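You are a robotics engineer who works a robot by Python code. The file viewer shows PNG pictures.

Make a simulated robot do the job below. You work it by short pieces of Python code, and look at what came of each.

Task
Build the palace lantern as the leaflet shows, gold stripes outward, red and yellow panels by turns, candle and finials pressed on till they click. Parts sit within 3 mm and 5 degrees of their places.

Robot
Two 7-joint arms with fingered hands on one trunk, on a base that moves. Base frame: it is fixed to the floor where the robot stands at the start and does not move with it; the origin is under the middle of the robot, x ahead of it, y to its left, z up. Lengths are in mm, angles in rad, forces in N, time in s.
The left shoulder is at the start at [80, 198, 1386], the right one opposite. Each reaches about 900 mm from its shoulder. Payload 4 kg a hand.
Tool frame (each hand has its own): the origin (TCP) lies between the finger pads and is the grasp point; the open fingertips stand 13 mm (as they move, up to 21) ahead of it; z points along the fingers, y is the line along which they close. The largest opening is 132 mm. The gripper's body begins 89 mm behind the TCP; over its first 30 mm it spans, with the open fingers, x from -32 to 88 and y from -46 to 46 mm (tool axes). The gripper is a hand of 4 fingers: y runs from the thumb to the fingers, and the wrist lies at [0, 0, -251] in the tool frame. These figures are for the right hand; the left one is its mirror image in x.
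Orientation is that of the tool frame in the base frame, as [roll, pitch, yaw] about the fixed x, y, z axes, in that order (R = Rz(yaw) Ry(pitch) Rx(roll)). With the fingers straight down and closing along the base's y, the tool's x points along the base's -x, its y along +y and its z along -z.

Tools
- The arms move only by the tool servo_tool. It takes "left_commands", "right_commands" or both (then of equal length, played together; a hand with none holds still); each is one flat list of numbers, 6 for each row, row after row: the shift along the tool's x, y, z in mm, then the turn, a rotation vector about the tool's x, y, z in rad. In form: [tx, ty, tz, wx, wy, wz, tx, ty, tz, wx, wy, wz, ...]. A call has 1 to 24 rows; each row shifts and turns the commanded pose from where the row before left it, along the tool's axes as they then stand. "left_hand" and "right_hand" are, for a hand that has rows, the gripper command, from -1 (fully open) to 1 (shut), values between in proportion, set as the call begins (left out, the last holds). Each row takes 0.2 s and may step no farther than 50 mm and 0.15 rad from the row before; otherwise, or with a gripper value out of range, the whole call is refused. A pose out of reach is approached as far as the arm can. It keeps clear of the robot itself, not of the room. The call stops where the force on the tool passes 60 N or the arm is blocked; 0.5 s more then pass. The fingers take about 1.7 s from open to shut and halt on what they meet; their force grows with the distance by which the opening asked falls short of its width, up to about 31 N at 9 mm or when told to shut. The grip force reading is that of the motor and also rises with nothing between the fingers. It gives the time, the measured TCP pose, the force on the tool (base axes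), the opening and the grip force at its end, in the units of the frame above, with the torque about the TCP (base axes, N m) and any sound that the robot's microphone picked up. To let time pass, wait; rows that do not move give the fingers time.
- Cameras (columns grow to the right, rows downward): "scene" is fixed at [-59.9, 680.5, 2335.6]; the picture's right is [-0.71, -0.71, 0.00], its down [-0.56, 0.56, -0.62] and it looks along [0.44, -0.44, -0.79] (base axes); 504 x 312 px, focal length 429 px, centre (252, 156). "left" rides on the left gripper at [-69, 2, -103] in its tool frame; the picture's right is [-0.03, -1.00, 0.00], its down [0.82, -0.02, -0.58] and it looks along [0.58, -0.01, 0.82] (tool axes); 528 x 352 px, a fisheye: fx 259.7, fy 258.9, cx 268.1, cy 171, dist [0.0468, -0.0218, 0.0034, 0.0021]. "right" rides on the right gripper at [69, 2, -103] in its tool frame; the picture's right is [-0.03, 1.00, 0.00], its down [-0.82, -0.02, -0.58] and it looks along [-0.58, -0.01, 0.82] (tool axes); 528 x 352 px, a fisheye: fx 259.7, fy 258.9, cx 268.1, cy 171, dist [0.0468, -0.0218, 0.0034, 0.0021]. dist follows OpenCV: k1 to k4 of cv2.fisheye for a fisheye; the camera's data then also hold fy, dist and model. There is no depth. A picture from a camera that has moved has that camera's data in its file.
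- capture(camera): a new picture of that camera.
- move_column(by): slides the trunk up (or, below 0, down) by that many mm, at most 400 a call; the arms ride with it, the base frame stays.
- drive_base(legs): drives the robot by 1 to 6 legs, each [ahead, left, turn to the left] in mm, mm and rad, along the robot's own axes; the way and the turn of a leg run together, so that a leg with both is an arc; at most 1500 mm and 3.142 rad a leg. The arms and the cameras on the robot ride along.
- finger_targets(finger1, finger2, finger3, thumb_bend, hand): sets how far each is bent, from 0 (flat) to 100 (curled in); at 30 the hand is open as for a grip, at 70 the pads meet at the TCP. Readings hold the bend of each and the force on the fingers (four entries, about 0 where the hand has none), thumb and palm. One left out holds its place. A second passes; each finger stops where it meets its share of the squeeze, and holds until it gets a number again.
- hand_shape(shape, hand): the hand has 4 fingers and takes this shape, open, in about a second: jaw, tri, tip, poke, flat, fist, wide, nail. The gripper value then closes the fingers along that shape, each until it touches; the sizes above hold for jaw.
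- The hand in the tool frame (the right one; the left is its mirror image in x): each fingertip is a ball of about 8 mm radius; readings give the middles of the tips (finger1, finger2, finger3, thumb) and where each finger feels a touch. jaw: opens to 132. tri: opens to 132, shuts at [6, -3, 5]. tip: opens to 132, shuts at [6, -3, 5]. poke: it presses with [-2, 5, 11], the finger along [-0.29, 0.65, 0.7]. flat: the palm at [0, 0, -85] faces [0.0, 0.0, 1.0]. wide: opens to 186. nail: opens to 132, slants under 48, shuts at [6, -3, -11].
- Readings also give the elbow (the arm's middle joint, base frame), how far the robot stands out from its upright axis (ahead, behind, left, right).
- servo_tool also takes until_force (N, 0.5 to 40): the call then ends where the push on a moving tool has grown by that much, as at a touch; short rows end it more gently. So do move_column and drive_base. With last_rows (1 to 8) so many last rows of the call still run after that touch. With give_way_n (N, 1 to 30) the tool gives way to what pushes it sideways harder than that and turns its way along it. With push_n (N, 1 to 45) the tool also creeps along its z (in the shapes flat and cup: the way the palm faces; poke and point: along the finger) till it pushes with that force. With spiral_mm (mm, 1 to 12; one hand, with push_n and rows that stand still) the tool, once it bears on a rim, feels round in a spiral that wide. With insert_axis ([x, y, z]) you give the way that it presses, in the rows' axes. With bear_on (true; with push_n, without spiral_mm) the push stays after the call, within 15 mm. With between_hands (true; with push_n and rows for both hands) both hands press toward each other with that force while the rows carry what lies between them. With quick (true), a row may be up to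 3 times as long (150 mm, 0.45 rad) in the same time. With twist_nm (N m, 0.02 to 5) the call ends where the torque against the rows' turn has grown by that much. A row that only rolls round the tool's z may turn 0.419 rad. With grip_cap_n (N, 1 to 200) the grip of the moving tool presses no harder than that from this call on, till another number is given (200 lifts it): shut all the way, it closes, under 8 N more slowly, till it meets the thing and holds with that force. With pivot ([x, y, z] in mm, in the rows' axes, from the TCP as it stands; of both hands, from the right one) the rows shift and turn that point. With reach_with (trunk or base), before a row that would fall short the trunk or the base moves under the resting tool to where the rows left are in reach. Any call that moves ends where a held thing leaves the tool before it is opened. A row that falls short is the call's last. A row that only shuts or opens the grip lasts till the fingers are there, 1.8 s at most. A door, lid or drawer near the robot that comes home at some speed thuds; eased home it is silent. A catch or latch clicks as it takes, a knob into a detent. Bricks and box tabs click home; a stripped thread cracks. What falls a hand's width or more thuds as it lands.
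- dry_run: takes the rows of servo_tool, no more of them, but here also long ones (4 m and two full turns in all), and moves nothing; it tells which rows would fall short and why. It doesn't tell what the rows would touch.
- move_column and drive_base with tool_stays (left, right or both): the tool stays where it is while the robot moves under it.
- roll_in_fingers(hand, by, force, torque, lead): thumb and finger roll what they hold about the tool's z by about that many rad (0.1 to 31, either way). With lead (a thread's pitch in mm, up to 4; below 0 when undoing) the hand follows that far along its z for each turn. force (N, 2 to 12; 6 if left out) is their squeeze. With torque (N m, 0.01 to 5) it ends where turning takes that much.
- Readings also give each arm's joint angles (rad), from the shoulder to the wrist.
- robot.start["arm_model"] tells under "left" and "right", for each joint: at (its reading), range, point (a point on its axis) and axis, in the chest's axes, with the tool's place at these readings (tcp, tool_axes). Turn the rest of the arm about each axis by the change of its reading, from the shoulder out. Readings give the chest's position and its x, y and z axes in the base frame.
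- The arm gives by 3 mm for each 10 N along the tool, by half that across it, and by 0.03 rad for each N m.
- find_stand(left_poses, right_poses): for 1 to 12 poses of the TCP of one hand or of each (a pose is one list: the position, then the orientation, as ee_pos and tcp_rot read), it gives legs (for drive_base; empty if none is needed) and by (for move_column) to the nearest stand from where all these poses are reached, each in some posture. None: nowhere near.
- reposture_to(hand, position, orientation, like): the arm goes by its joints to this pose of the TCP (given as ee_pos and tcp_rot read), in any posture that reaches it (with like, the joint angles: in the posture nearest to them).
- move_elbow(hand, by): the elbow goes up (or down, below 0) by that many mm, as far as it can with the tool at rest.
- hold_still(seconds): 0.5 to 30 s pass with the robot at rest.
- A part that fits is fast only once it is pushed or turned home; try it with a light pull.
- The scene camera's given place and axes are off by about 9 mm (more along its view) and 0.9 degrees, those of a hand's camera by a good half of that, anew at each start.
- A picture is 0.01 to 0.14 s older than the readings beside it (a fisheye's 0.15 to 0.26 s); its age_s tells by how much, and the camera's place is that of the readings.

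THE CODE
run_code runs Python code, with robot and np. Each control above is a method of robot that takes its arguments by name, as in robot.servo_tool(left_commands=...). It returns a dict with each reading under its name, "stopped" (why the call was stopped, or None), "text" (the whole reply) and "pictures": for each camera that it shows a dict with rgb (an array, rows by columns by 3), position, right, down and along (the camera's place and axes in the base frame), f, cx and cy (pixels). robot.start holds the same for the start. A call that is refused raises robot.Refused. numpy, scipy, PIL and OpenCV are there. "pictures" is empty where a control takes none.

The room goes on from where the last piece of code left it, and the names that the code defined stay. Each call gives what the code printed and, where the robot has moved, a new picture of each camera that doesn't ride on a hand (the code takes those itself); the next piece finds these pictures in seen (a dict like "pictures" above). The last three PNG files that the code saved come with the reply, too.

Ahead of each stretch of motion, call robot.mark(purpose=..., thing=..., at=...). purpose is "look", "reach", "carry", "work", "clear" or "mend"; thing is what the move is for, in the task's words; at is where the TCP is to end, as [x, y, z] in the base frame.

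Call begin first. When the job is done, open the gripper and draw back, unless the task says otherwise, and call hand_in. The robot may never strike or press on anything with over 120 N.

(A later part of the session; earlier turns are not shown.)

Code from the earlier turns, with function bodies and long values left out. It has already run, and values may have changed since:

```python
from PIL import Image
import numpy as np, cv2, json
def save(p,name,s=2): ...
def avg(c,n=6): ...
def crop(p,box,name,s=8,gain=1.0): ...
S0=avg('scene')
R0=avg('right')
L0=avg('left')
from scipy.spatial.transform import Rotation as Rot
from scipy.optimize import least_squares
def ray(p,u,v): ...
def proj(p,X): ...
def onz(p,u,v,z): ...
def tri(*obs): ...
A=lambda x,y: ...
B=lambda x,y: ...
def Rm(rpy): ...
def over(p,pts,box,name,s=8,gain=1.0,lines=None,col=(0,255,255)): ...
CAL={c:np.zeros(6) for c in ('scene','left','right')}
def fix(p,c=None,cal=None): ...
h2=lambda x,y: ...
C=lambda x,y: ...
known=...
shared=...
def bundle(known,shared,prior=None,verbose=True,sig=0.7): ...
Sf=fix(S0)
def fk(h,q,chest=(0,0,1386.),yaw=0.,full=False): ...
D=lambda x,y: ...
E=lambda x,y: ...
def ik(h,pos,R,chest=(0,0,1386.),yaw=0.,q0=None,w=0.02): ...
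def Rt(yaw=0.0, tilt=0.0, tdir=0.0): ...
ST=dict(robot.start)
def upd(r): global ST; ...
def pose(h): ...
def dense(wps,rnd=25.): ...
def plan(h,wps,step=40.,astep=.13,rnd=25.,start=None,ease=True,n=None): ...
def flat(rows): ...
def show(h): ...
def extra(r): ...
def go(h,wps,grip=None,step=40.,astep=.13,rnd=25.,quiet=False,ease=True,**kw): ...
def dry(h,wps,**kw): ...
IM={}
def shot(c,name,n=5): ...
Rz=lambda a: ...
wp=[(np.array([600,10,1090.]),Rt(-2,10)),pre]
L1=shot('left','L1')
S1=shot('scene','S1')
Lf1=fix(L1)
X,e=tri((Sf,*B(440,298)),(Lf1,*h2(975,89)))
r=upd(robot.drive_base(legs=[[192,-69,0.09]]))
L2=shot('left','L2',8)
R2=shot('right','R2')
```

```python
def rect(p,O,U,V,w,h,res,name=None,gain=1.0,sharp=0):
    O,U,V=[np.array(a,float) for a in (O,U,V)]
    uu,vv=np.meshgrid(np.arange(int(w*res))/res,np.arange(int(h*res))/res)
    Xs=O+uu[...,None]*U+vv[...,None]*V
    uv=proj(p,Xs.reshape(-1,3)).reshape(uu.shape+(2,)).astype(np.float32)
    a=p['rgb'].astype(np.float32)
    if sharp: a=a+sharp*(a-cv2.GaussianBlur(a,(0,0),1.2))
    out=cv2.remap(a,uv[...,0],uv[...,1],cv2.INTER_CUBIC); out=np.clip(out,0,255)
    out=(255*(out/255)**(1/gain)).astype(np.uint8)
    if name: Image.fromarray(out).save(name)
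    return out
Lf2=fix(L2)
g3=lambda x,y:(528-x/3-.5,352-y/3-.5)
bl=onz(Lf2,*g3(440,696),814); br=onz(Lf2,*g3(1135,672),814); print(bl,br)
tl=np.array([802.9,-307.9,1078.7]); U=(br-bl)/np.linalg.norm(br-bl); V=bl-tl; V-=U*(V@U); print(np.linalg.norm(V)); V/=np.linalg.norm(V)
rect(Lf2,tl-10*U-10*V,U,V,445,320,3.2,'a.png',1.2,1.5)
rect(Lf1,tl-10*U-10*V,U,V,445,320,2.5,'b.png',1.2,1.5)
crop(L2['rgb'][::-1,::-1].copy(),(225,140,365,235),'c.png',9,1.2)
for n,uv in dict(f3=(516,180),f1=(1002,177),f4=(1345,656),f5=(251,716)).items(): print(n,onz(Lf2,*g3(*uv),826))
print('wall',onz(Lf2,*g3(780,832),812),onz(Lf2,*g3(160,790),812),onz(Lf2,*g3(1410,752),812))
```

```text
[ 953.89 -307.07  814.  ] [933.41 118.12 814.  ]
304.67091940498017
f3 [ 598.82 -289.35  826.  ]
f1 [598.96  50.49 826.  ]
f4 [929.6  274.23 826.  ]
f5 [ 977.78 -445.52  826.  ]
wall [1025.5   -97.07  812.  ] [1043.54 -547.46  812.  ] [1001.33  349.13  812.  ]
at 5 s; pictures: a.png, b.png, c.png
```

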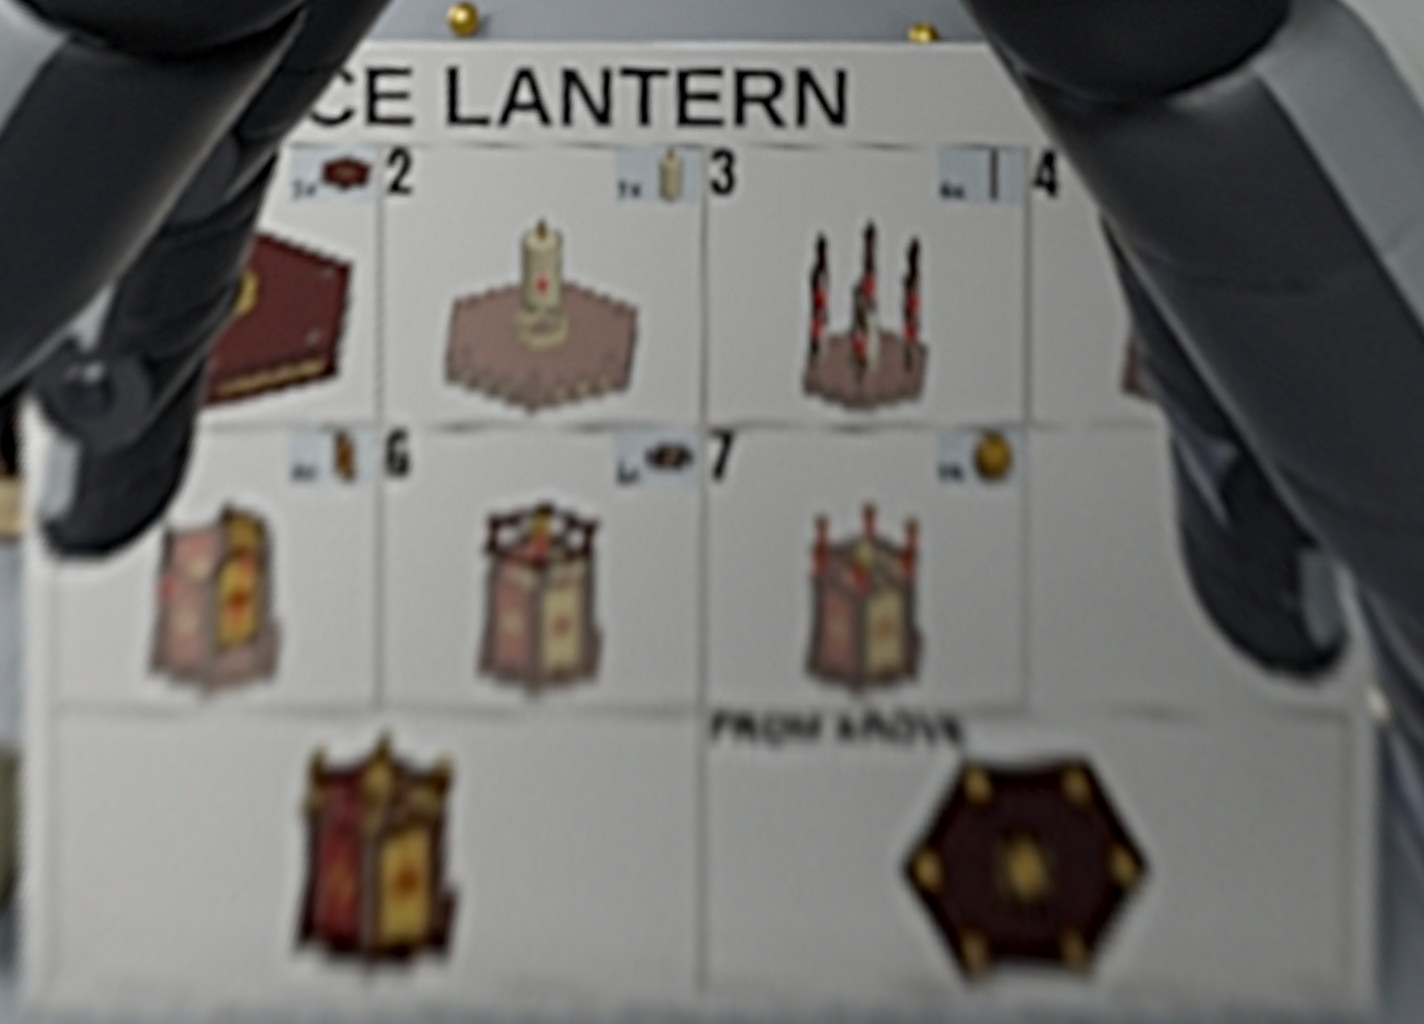

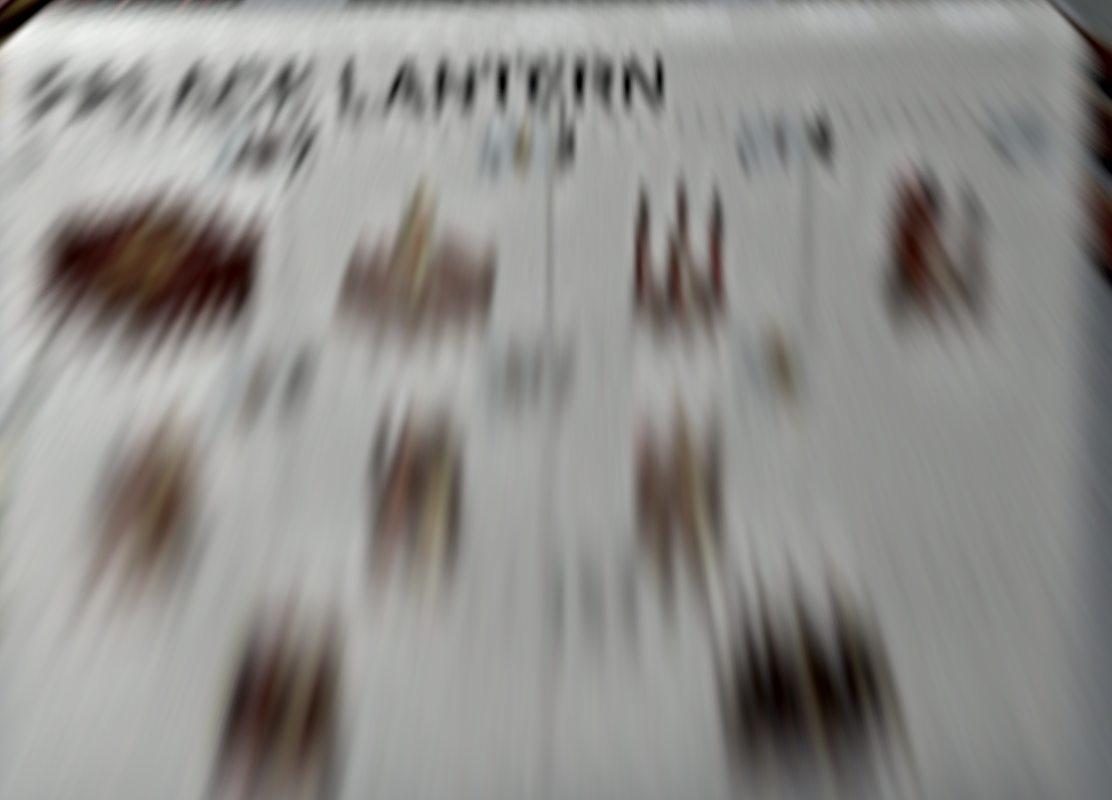

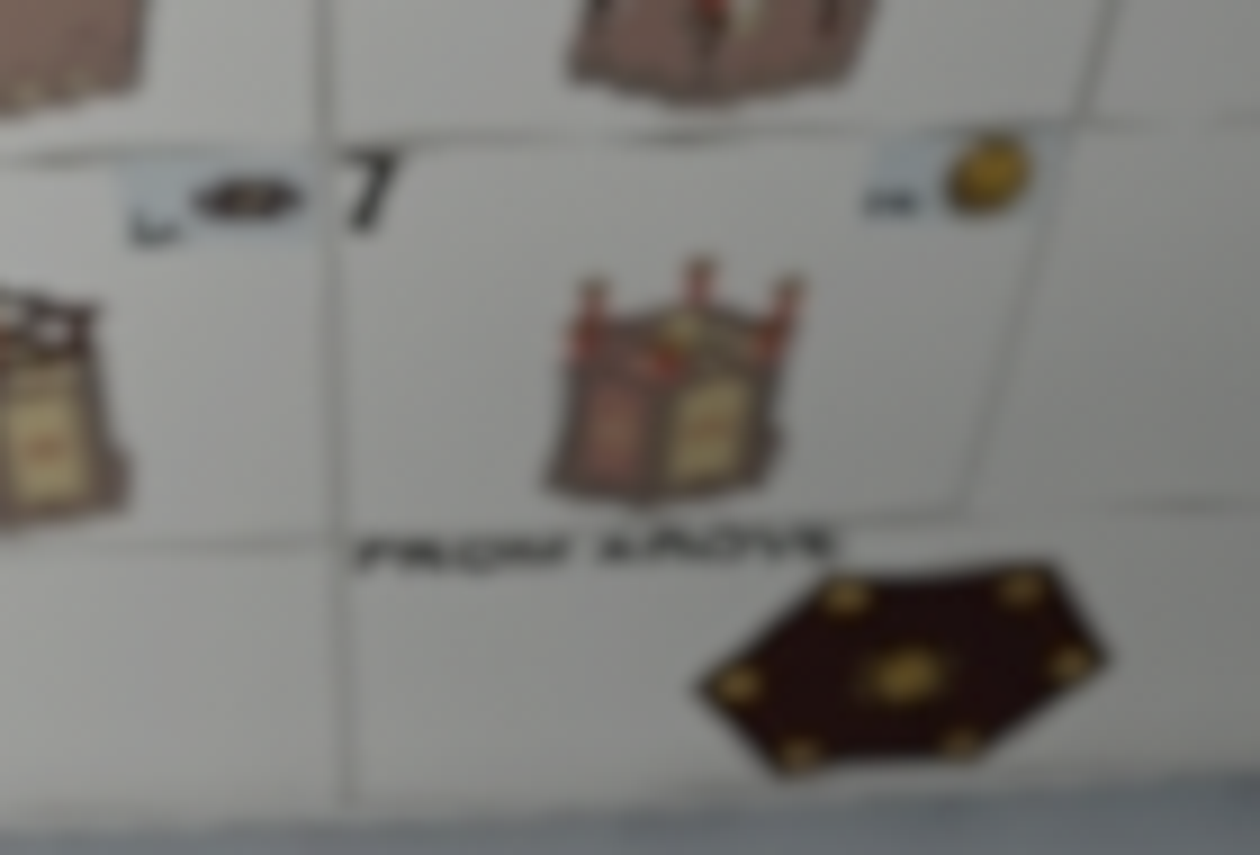

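```python
def go2(wl,wr,gl=None,gr=None,step=40.,astep=.13,rnd=25.,dryrun=False,**kw):
    n=max(len(plan('left',wl,step,astep,rnd)[0]),len(plan('right',wr,step,astep,rnd)[0]))
    a=plan('left',wl,step,astep,rnd,n=n)[0]; b=plan('right',wr,step,astep,rnd,n=n)[0]
    if dryrun:
        if n>24: a=plan('left',wl,step,astep,rnd,n=24)[0]; b=plan('right',wr,step,astep,rnd,n=24)[0]
        print(n,robot.dry_run(left_commands=flat(a),right_commands=flat(b))['text']); return
    k=int(np.ceil(n/24))
    for pa,pb in zip(np.array_split(a,k),np.array_split(b,k)):
        g={}
        if gl is not None: g['left_hand']=float(gl)
        if gr is not None: g['right_hand']=float(gr)
        r=upd(robot.servo_tool(left_commands=flat(pa),right_commands=flat(pb),**g,**kw)); extra(r)
        if r['stopped']: break
    for h,w in (('left',wl),('right',wr)):
        show(h); p,R=pose(h); print(' err',p-w[-1][0],np.degrees(Rot.from_matrix(R@w[-1][1].T).as_rotvec()))
    return r
V3=lambda *a:np.array(a,float)
wl=[(V3(905,60,1125),Rt(0,25))]; wr=[(V3(720,-430,1085),Rt(50,0))]
go2(wl,wr,dryrun=True)
robot.mark(purpose='reach',thing='candle',at=[919,-345,865])
r=go2(wl,wr)
L3=shot('left','L3',8); R3=shot('right','R3',8)
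rect(fix(L3),tl-10*U-10*V,U,V,445,320,3,'a.png',1.2,1.5); crop(L3,(0,0,528,352),'b.png',3,1.3); crop(R3,(0,0,528,352),'c.png',3,1.3)
```

```text
8 right hand would fall short: row 1, 2, 3, 4, 5, 6, 7, 8 (row 1: joint 3, 6 at its end (1 is at the shoulder); short by 10.0 mm and 0.035 rad; another posture of the arm reaches the last pose; with reach_with the robot looks for a place from which the rows are in reach)
left fingertips at the last pose, as now bent (base frame): [[922.0, 133.0, 1129.0], [890.0, 133.0, 1113.0], [889.0, -15.0, 1114.0], [922.0, -15.0, 1129.0]]
right fingertips at the last pose, as now bent (base frame): [[648.0, -396.0, 1082.0], [671.0, -369.0, 1082.0], [785.0, -464.0, 1082.0], [762.0, -491.0, 1082.0]]
{'right hand out of reach, approached as far as the arm can': 'row 1 (row 1: joint 3, 6 at its end (1 is at the shoulder); short by 9.0 mm and 0.035 rad)', "left joints allow a turn about the tool's z of": [1.047, -4.887], "right joints allow a turn about the tool's z of": [2.793, -3.142]}
left pos [ 921.   -85.6 1144.7] rot [3.141, 0.44, 3.133] F [-0.6, 0.7, 0.3] T [-0.06, 0.01, 0.0] open 132.1 grip 0.0 q [-0.473, 0.99, 0.126, 0.983, 2.278, 2.073, -1.943] chest z 1385.2 t 6.8
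 err [  16.  -145.6   19.7] [ 0.03 -0.21 -0.48]
right pos [ 555.6 -244.6 1048.1] rot [-3.137, 0.003, -3.036] F [-0.1, 0.0, -0.4] T [0.03, -0.02, 0.0] open 131.9 grip 0.1 q [0.04, -1.122, 1.672, 1.511, 1.855, 2.845, 0.222] chest z 1385.2 t 6.8
 err [-164.4  185.4  -36.9] [ -0.16  -0.28 -43.95]
at 7 s; pictures: scene, a.png, b.png, c.png
```

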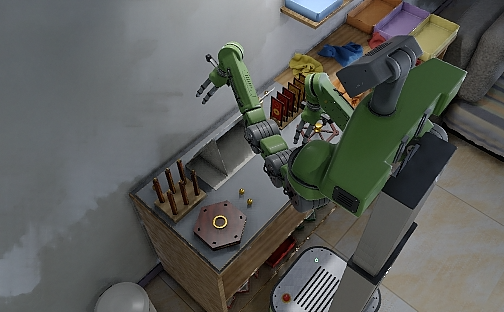

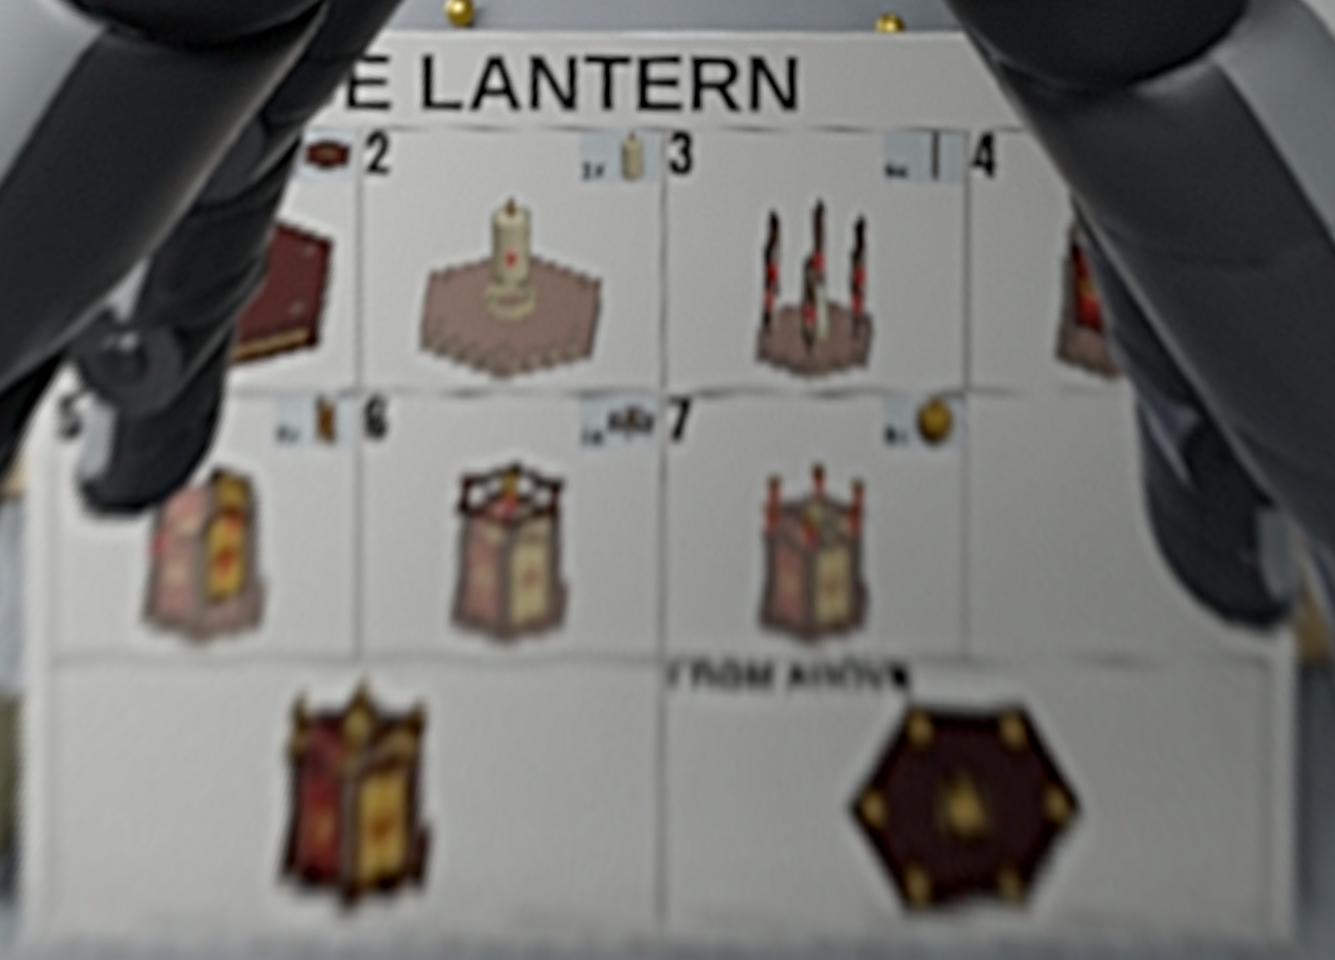

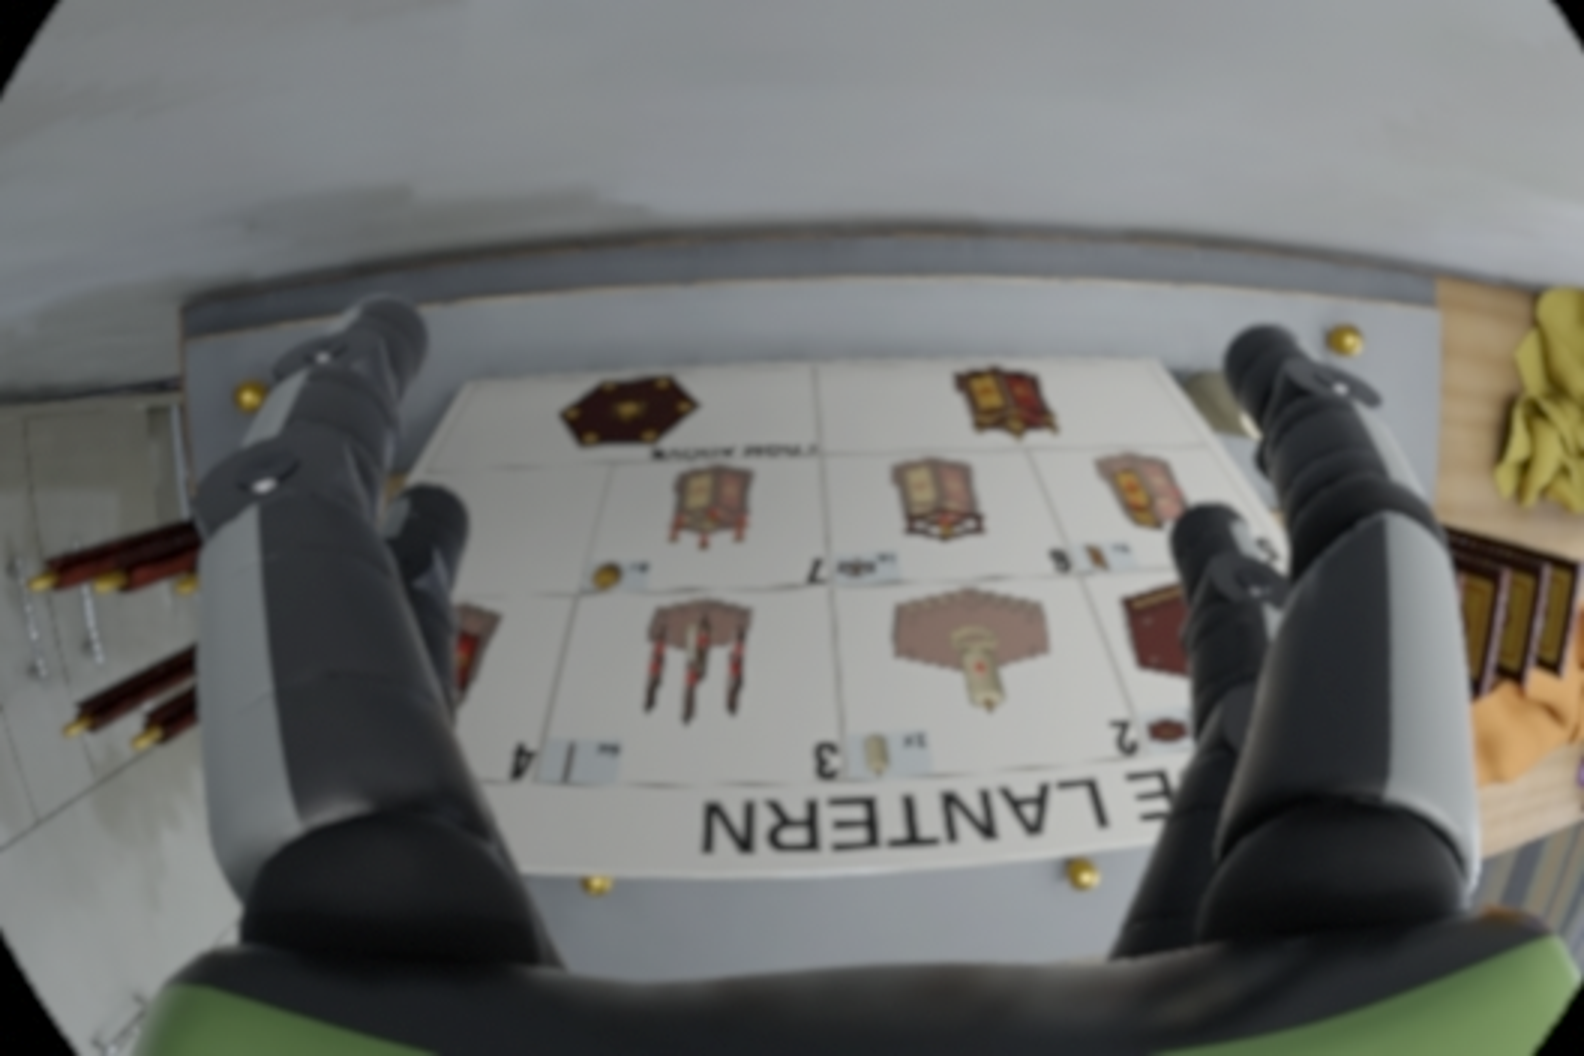

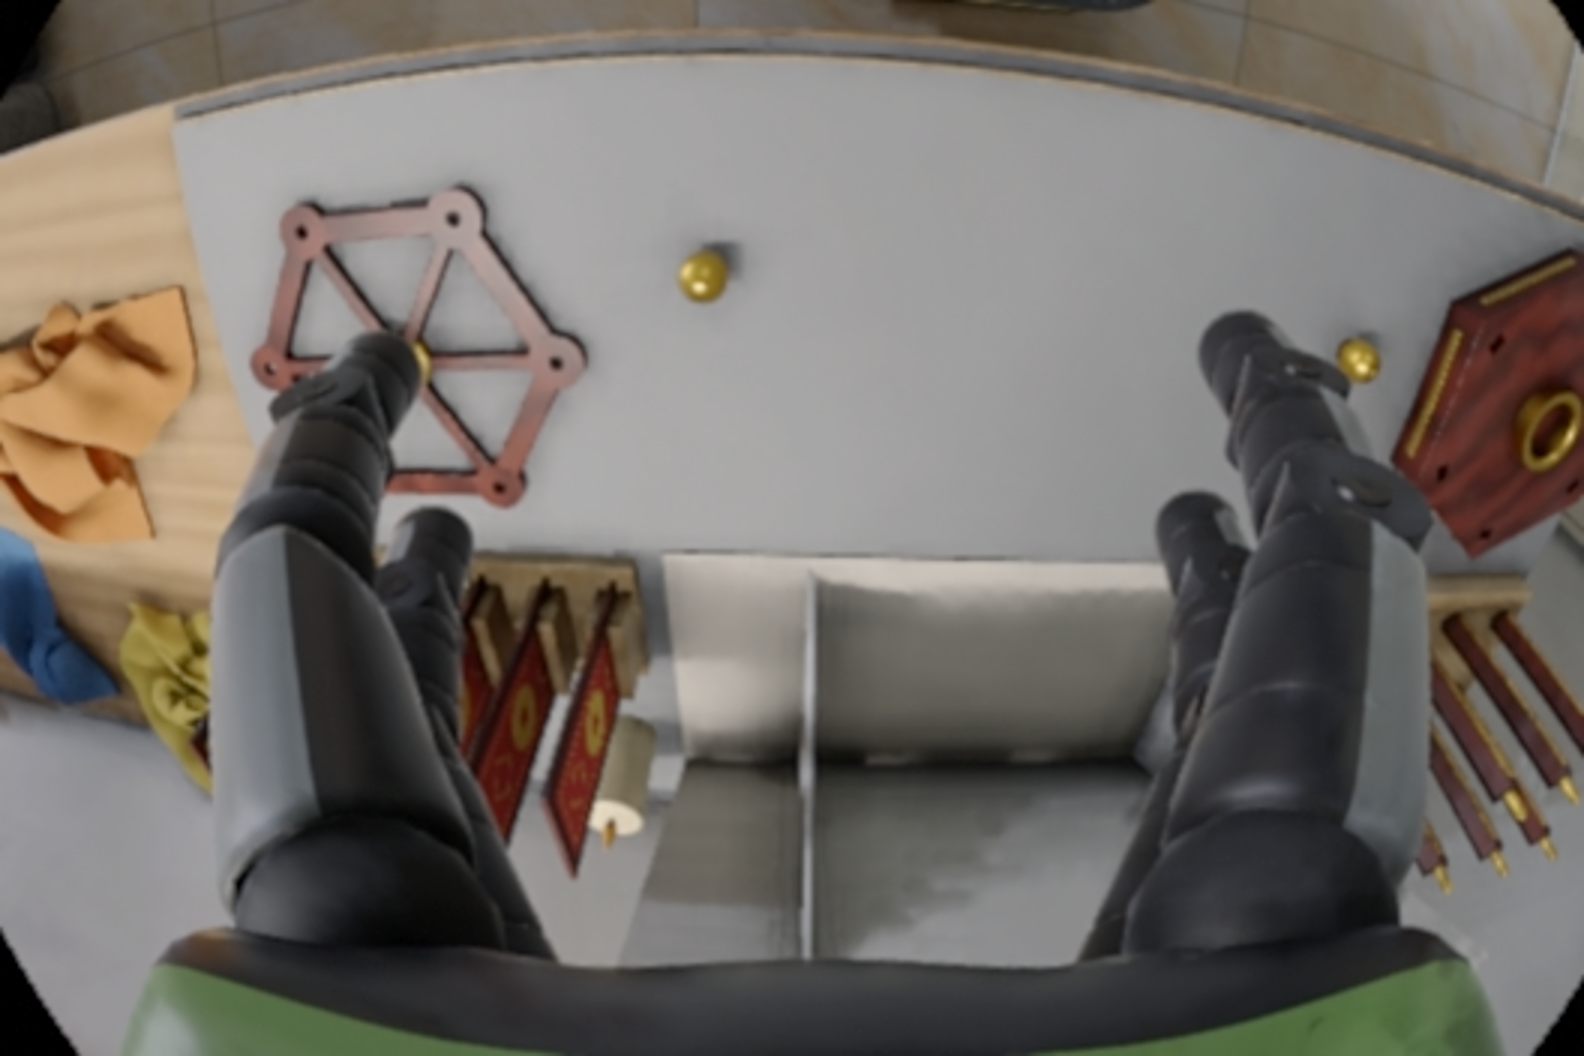

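```python
def okrows(**a):
    t=robot.dry_run(**a)['text']
    if 'every row is in reach' not in t: print('DRY:',t.split('\n')[0]); return False
    return True
def ok(h,wps,**kw):
    rows=plan(h,wps,**kw)[0]
    if len(rows)>24: rows=plan(h,wps,n=24,**kw)[0]
    return okrows(**{h+'_commands':flat(rows)})
_go=go; _go2=go2
def go(h,wps,grip=None,step=40.,astep=.13,rnd=25.,force=False,**kw):
    if not force and not ok(h,wps,step=step,astep=astep,rnd=rnd): raise RuntimeError('out of reach')
    return _go(h,wps,grip,step,astep,rnd,**kw)
def go2(wl,wr,gl=None,gr=None,step=40.,astep=.13,rnd=25.,**kw):
    if not (ok('left',wl,step=step,astep=astep,rnd=rnd) and ok('right',wr,step=step,astep=astep,rnd=rnd)): raise RuntimeError('out of reach')
    return _go2(wl,wr,gl,gr,step,astep,rnd,**kw)
for wr in ([(V3(720,-430,1085),Rt(50,15,-20))],[(V3(600,-270,1045),Rt(15,8)),(V3(720,-430,1075),Rt(50,10,-20))],[(V3(620,-290,1040),Rt(20,5)),(V3(720,-430,1070),Rt(50,5,-20))]):
    print(ok('right',wr))
```

```text
DRY: right hand would fall short: row 2, 3, 4, 5, 6, 7, 8 (row 2: the arm would meet the robot's body; short by 29.0 mm and 0.087 rad; another posture of the arm reaches the last pose; with reach_with the robot looks for a place from which the rows are in reach)
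False
DRY: right hand would fall short: row 2, 3, 4, 5, 6, 7, 8 (row 2: the arm would meet the robot's body; short by 14.0 mm and 0.052 rad; another posture of the arm reaches the last pose; with reach_with the robot looks for a place from which the rows are in reach)
False
DRY: right hand would fall short: row 2, 3, 4, 5, 6, 7, 8 (row 2: the arm would meet the robot's body; short by 27.0 mm and 0.087 rad; another posture of the arm reaches the last pose; with reach_with the robot looks for a place from which the rows are in reach)
False
at 7 s; pictures: scene
```

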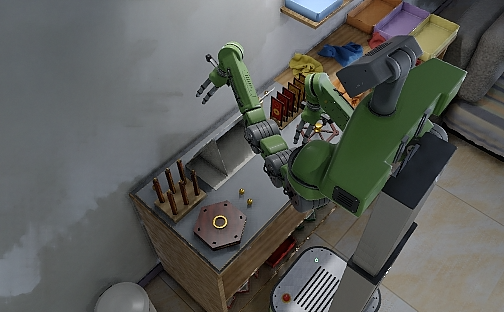

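```python
for wr in ([(V3(650,-240,1050),Rt(20,5)),(V3(730,-430,1075),Rt(50,10,-20))],[(V3(680,-250,1055),Rt(25,5)),(V3(730,-430,1075),Rt(50,10,-20))],[(V3(700,-260,1055),Rt(25,5)),(V3(740,-430,1075),Rt(50,10,-20))]):
    print(ok('right',wr))
```

```text
True
True
True
at 7 s; pictures: scene
```

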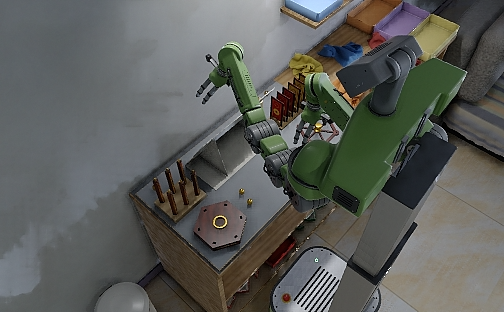

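```python
wr=[(V3(650,-245,1050),Rt(20,5)),(V3(735,-440,1075),Rt(50,10,-20))]
wl=[(V3(905,75,1125),Rt(0,25))]
robot.mark(purpose='reach',thing='candle',at=[919,-345,865])
r=go2(wl,wr,rnd=50)
L4=shot('left','L4',8); R4=shot('right','R4',8)
rect(fix(L4),tl-10*U-10*V,U,V,445,320,2.5,'a.png',1.2,1.5); crop(L4,(0,0,528,352),'b.png',3,1.3); crop(R4,(0,0,528,352),'c.png',3,1.3)
```

```text
{"left joints allow a turn about the tool's z of": [0.698, -5.236], "right joints allow a turn about the tool's z of": [4.014, -2.443]}
left pos [ 905.1   72.1 1125.6] rot [3.137, 0.437, 3.139] F [-0.5, -0.8, -1.2] T [0.0, -0.02, 0.0] open 132.1 grip 0.0 q [-0.208, 0.7, 0.307, 1.225, 2.274, 2.253, -2.283] chest z 1383.4 t 9.1
 err [ 0.1 -2.9  0.6] [ 0.24 -0.04 -0.04]
right pos [ 732.5 -440.6 1072.6] rot [-2.982, 0.068, -2.261] F [-0.1, -0.1, 0.2] T [0.01, -0.01, -0.02] open 131.9 grip 0.1 q [0.501, -0.176, 1.464, 0.789, 2.225, 2.442, -0.654] chest z 1383.4 t 9.1
 err [-2.5 -0.6 -2.4] [ 0.55 -0.11  0.19]
at 9 s; pictures: scene, a.png, b.png, c.png
```

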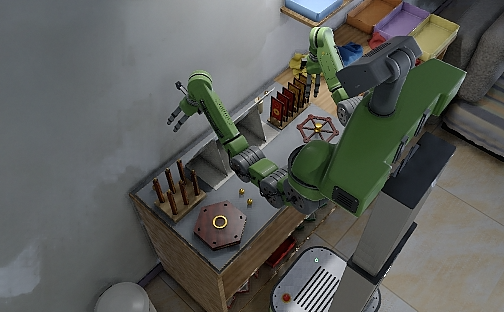

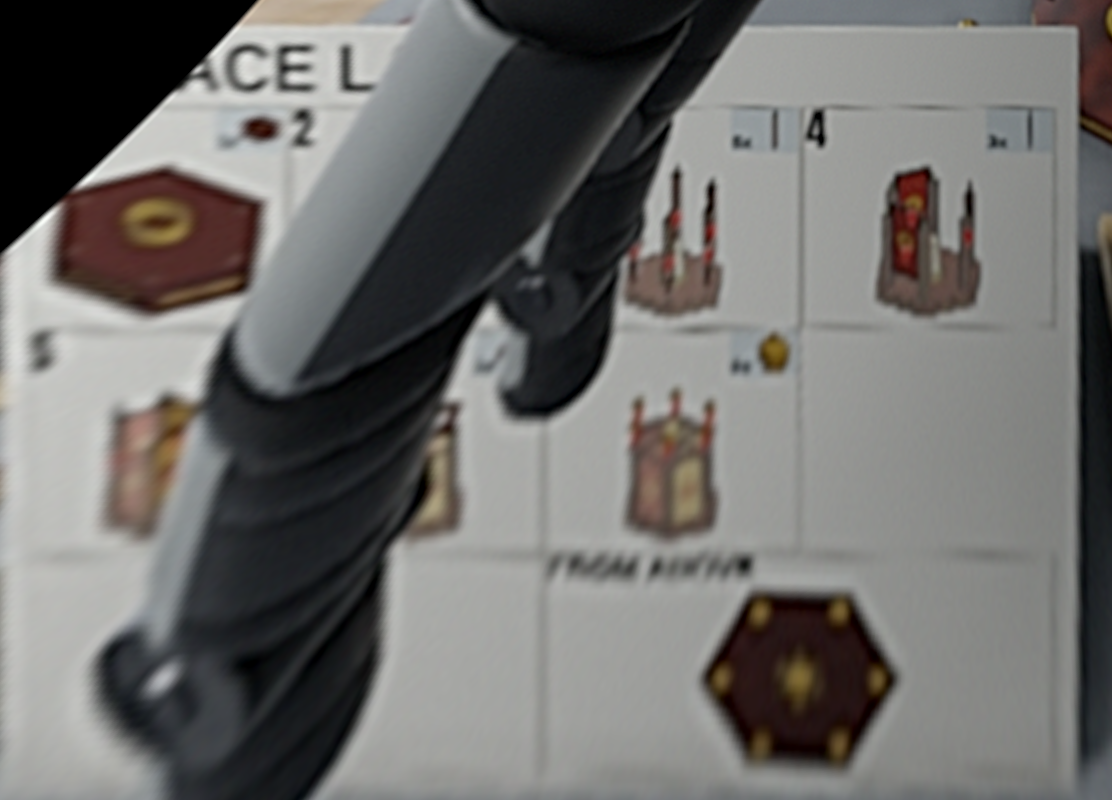

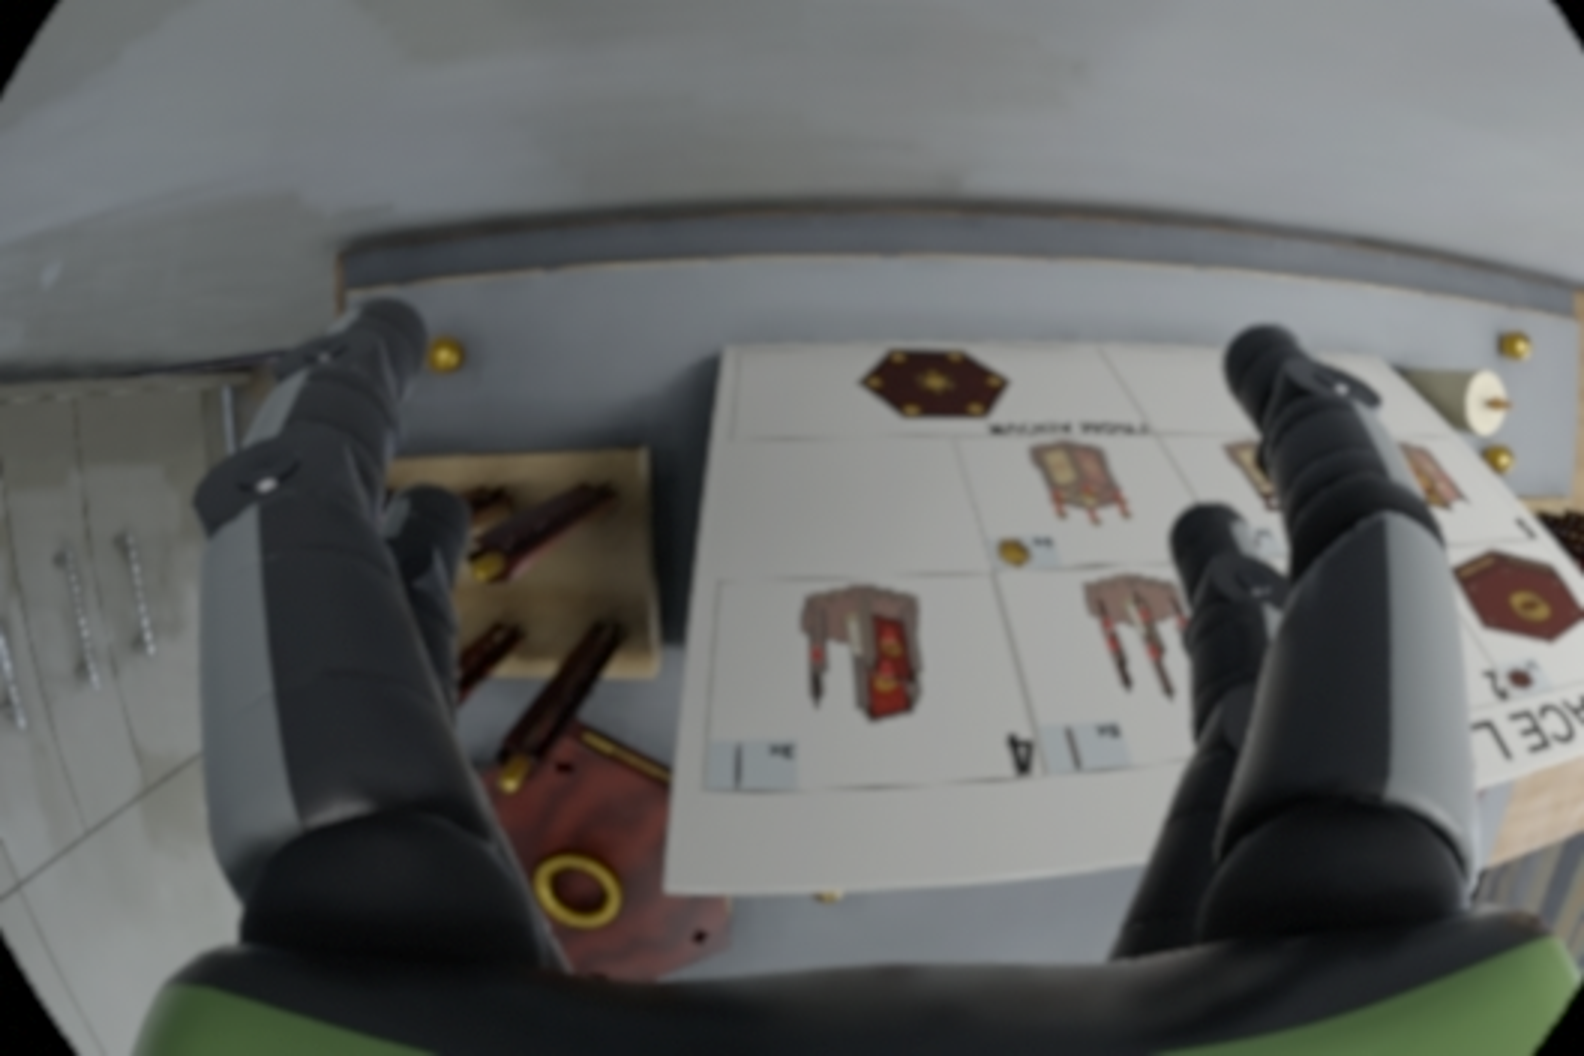

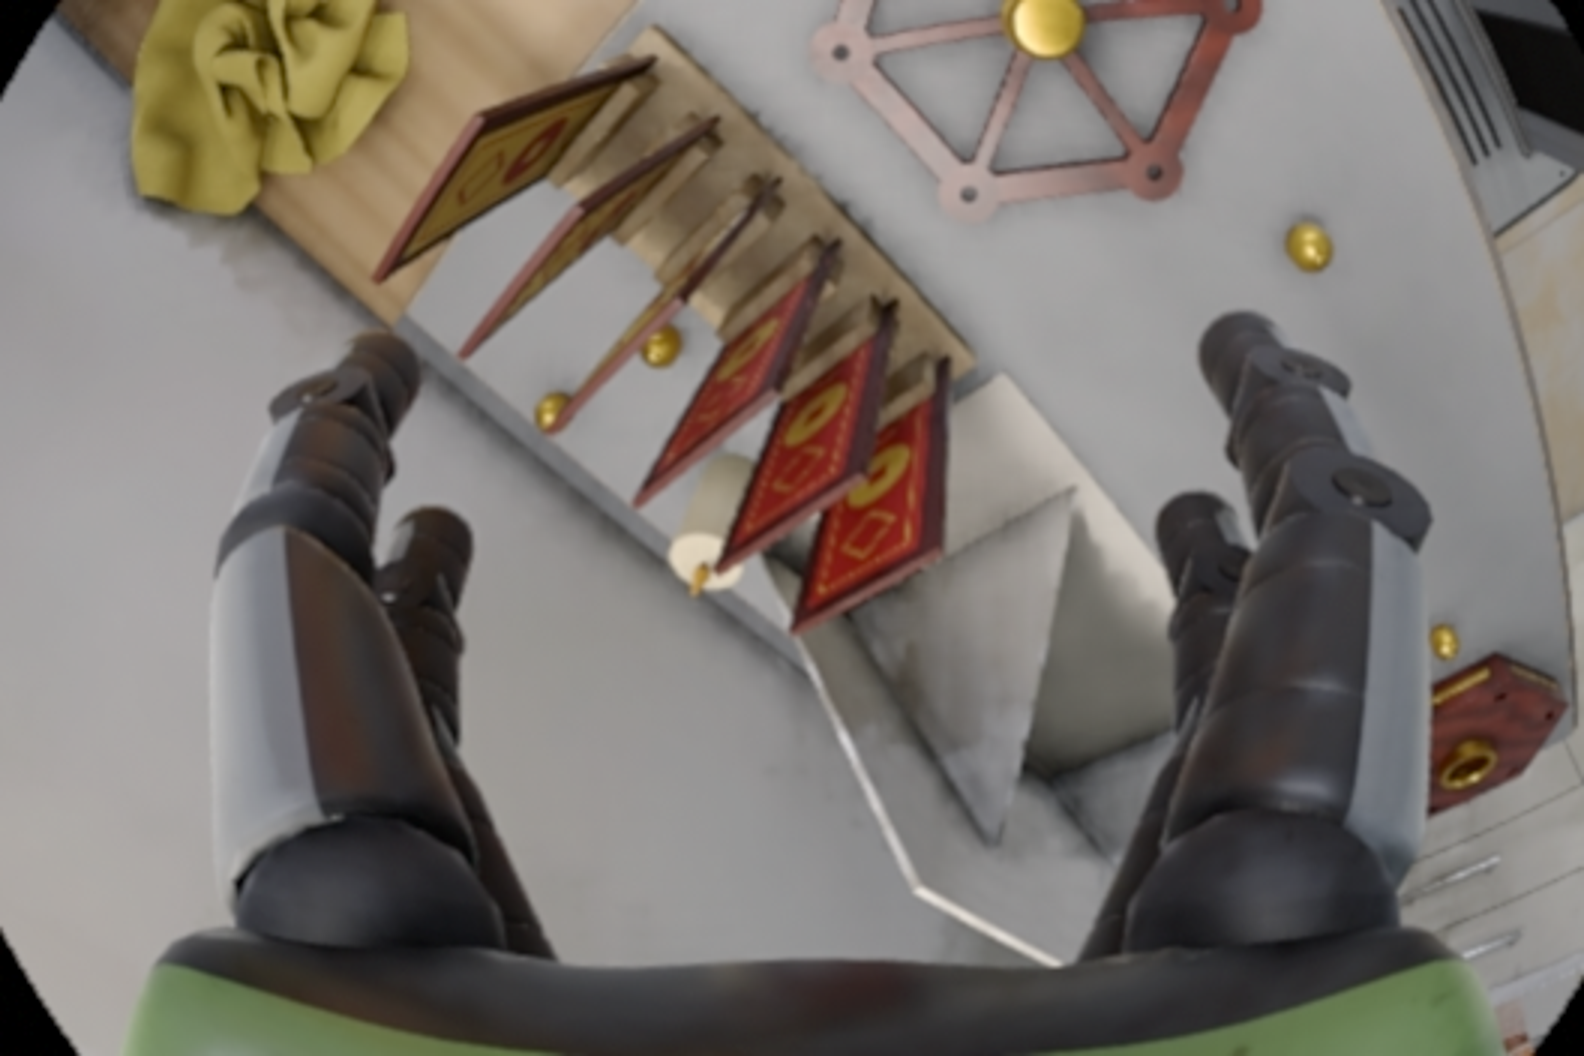

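```python
IM.update(S0=S0,L0=L0,R0=R0)
t3=lambda x,y:(x/3-.5,y/3-.5)
def blob(p,uv,rad,kind='gold'):
    a=p['rgb'].astype(float); u,v=uv
    if kind=='gold':
        m=((a[...,0]+a[...,1])/2-a[...,2])/(a.mean(2)+25); 
    else: m=-a.mean(2)
    yy,xx=np.mgrid[:a.shape[0],:a.shape[1]]
    for _ in range(4):
        w=(xx-u)**2+(yy-v)**2<=rad**2
        if kind=='gold':
            g=np.clip((m-0.08)/0.3,0,1)*w
            hull=cv2.convexHull(np.argwhere(g>.6)[:,::-1].astype(np.int32)); f=np.zeros(g.shape,np.uint8); cv2.fillConvexPoly(f,hull,1); f=cv2.erode(f,np.ones((3,3),np.uint8)); g=np.maximum(g,f)
        else:
            lo=np.percentile(m[w],45); hi=m[w].max(); g=np.clip((m-lo)/(hi-lo)-.25,0,1)*w
        u,v=(g*xx).sum()/g.sum(),(g*yy).sum()/g.sum()
    return (u,v)
OB={}
def ob(n,im,uv,rad=0,kind='gold'):
    p=IM[im]
    if rad: uv=blob(p,uv,rad,kind)
    OB.setdefault(n,{})[im]=np.array(uv,float)
for n,l in shared.items():
    for p,uv in l:
        k='S0' if p is S0 else 'L0' if p is L0 else 'R0'
        if n in('f4','f5','cb','cc','gus'): continue
        OB.setdefault(n,{})[k]=np.array(uv,float)
F6=lambda x,y:(140+x/6-.5,60+y/6-.5)
ob('fa','L1',h2(389,344),9); ob('fb','L1',h2(385,408),9); ob('fc','L1',h2(752,382),9); ob('fd','L1',h2(156,96),8)
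ob('fc','L2',g3(516,180),9); ob('fd','L2',g3(1345,656),9); ob('fe','L2',g3(251,716),9)
ob('fc','L3',t3(1082,873),8); ob('fe','L3',t3(1345,340),9)
ob('fd','L4',t3(446,355),9); ob('fe','L4',t3(1515,346),8); ob('ff','L4',t3(1498,459),7)
ob('fc','R0',C(523,282),9); ob('fc','R2',h2(458,193),12); ob('fb','R2',h2(900,236),10); ob('fc','R3',t3(703,276),12); ob('fb','R3',t3(1358,360),10)
ob('fc','R4',t3(1309,247),12); ob('fb','R4',t3(1445,642),8); ob('ff','R4',t3(660,346))
ob('fa','S1',F6(610,788)); ob('fb','S1',F6(658,850)); ob('fc','S0',B(674,832))
ob('c1','R0',C(367,358),3,'dark'); ob('c2','R0',C(210,227),3,'dark'); 
for im,f,l in (('R2',h2,dict(c1=(363,252),c2=(293,160),c3=(330,335),c4=(196,171),c5=(177,260))),('R3',t3,dict(c1=(556,363),c2=(453,218),c3=(501,487),c4=(301,232),c5=(270,369))),('R4',t3,dict(c1=(1154,173),c3=(969,194),c6=(840,52)))):
    for n,uv in l.items(): ob(n,im,f(*uv),4,'dark')
ob('c1','L1',h2(819,327),3,'dark')
ob('h1','L0',(189.5,39.3),10,'dark'); ob('h2','L0',(130,87.7),8,'dark'); ob('h3','L0',(69.5,61),8,'dark')
ob('h1','L4',t3(700,937),4,'dark'); ob('h0','L4',t3(564,766),4,'dark'); ob('h0','S0',A(738,524)); ob('h5','S0',A(596,562)); ob('h4','S0',A(552,695))
ob('h1','R3',t3(1497,343),4,'dark'); ob('h0','R3',t3(1442,472),4,'dark'); ob('h5','R3',t3(1486,534),3,'dark')
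ob('h1','R4',t3(1501,696),2.5,'dark')
ob('ring','L4',t3(578,890)); ob('ring','R3',t3(1554,430))
ob('cand','L4',t3(1484,403)); ob('cand','R4',t3(705,560)); ob('cand','R3',t3(615,818)); ob('cand','S0',B(310,403))
ob('cardTR','L1',h2(975,89)); ob('cardTR','R4',t3(917,888)); ob('cardTR','S0',B(440,298))
ob('cardTL','L1',h2(97,180)); ob('cardTL','L4',t3(665,892))
ob('p0far','R4',t3(796,630)); ob('p0far','R3',t3(575,876)); ob('p0far','S0',B(412,368))
ob('p0near','R4',t3(942,552)); ob('p0near','R3',t3(547,797)); ob('p0near','S0',B(512,428))
PERT={}
def cam(k,cal=None,pert=None):
    p=IM[k]; q=fix(p,cal=cal); d=(PERT if pert is None else pert).get(k)
    if d is not None:
        Rr=Rot.from_rotvec(d[3:]).as_matrix(); q['position']=q['position']+d[:3]
        for a in('right','down','along'): q[a]=Rr@q[a]
    return q
def bundle2(verbose=True,sig=0.5,ps=(0.5,0.0012),extra_res=None,kw=1.0):
    cams=['scene','left','right']; names=[n for n in OB if len(OB[n])>1]
    ims=sorted({k for n in names for k in OB[n]}); mov=[k for k in ims if IM[k]['cam']!='scene']
    X0=np.array([tri(*[(cam(k),*uv) for k,uv in OB[n].items()])[0] for n in names])
    x0=np.concatenate([CAL[c] for c in cams]+[np.zeros(6*len(mov))]+[X0.ravel()]); o=18+6*len(mov)
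    pri={'scene':[6,6,10,.011,.011,.011],'left':[4,4,4,.007,.007,.007],'right':[4,4,4,.007,.007,.007]}
    per={k:([i for i,n in enumerate(names) if k in OB[n]],np.array([OB[n][k] for n in names if k in OB[n]])) for k in ims}
    def f(x):
        cal={c:x[6*i:6*i+6] for i,c in enumerate(cams)}; X=x[o:].reshape(-1,3); r=[cal[c]/np.array(pri[c]) for c in cams]
        pert={k:x[18+6*i:24+6*i] for i,k in enumerate(mov)}
        r.append((x[18:o].reshape(-1,6)/np.repeat(ps,3)).ravel())
        cc={}
        for p,Xk,uv,s in known:
            if id(p) not in cc: cc[id(p)]=fix(p,cal=cal)
            r.append((proj(cc[id(p)],Xk)[0]-uv)/s*kw)
        for k in ims: r.append((proj(cam(k,cal,pert),X[per[k][0]])-per[k][1]).ravel()/sig)
        if extra_res: r.append(extra_res(dict(zip(names,X))))
        return np.concatenate(r)
    s=least_squares(f,x0,loss='soft_l1',x_scale='jac',max_nfev=40)
    for i,c in enumerate(cams): CAL[c]=s.x[6*i:6*i+6].copy()
    for i,k in enumerate(mov): PERT[k]=s.x[18+6*i:24+6*i].copy()
    X=dict(zip(names,s.x[o:].reshape(-1,3)))
    cov=np.linalg.inv(s.jac.T@s.jac); sd=np.sqrt(np.diag(cov))
    for i,c in enumerate(cams): print(c,CAL[c][:3],CAL[c][3:]*1000,'sd',sd[6*i:6*i+3],sd[6*i+3:6*i+6]*1000)
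    if verbose:
        for n in names: print(n,X[n],' '.join('%s:%.1f'%(k,np.linalg.norm(proj(cam(k),X[n])[0]-uv)) for k,uv in OB[n].items()))
    return X
X=bundle2()
print({k:(np.round(v[:3],1).tolist(),np.round(v[3:]*1000,1).tolist()) for k,v in PERT.items()})
```

```text
scene [1.84 0.06 0.3 ] [-17.64  -6.92   3.43] sd [5.26 5.02 4.92] [2.88 2.97 2.91]
left [-6.12  6.82  0.2 ] [ 7.71  5.21 -5.38] sd [0.77 0.69 0.69] [3.03 2.72 2.2 ]
right [-2.18  3.76 -2.21] [-1.23 -0.19 -0.44] sd [0.66 0.68 0.72] [2.81 2.19 2.02]
ring [601.86 209.39 851.76] S0:0.3 L0:0.4 L4:1.0 R3:0.8
h1 [564.21 134.43 841.37] S0:0.1 L0:0.3 L4:0.3 R3:0.1 R4:0.4
h2 [518.57 206.42 840.76] S0:0.2 L0:0.1
h3 [557.56 279.75 842.66] S0:0.7 L0:0.2 R0:0.5
c1 [ 647.58 -360.54  820.42] S0:0.7 R0:0.2 R2:0.1 R3:0.2 R4:0.1 L1:0.1
c2 [ 576.21 -406.77  819.56] S0:0.5 R0:0.1 R2:0.1 R3:0.1
c3 [ 724.3  -400.37  818.65] S0:0.1 R0:0.5 R2:0.2 R3:0.3 R4:0.3
fa [656.44  41.17 824.91] L1:0.0 S1:0.0
fb [598.51  52.47 823.07] L1:0.5 R2:0.3 R3:0.2 R4:0.3 S1:0.1
fc [ 599.7  -289.45  822.27] L1:0.2 L2:0.5 L3:0.4 R0:0.1 R2:0.1 R3:0.1 R4:0.2 S0:0.4
fd [930.69 283.66 819.77] L1:0.5 L2:0.7 L4:0.1
fe [ 980.3  -437.24  831.81] L2:0.2 L3:0.2 L4:0.5
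ff [ 897.26 -435.7   823.64] L4:0.3 R4:0.2
c4 [ 582.73 -499.    809.66] R2:0.1 R3:0.1
c5 [ 698.68 -602.95  735.03] R2:0.1 R3:0.1
h0 [669.63 187.3  803.06] L4:18.4 S0:14.7 R3:0.3
h5 [688.82 212.98 841.73] S0:0.2 R3:0.1
cand [ 934.34 -342.34  884.15] L4:0.3 R4:0.4 R3:0.9 S0:0.1
cardTR [ 805.58 -309.46 1076.89] L1:0.1 R4:0.1 S0:0.3
cardTL [ 782.89  111.22 1076.87] L1:0.1 L4:0.1
p0far [ 851.59 -339.02  971.89] R4:0.2 R3:0.2 S0:0.2
p0near [ 780.05 -341.53  971.75] R4:0.2 R3:0.3 S0:0.6
{'L0': ([0.2, -0.1, 0.1], [-0.0, -0.2, -0.2]), 'L1': ([0.2, -0.1, -0.3], [-0.4, -0.6, 0.0]), 'L2': ([0.0, 0.0, 0.3], [0.1, 0.2, 0.1]), 'L3': ([0.2, -0.1, -0.0], [-0.1, -0.4, 0.6]), 'L4': ([-0.2, -0.2, -0.1], [-0.2, 0.7, -0.2]), 'R0': ([-0.1, -0.0, 0.1], [-0.4, -0.2, 0.5]), 'R2': ([-0.3, 0.0, -0.1], [-0.1, 0.7, 0.2]), 'R3': ([-0.1, 0.1, -0.3], [0.3, 0.5, -0.3]), 'R4': ([0.1, 0.1, 0.4], [1.5, -0.2, -0.0])}
at 9 s; pictures: none, as the robot has not moved
```

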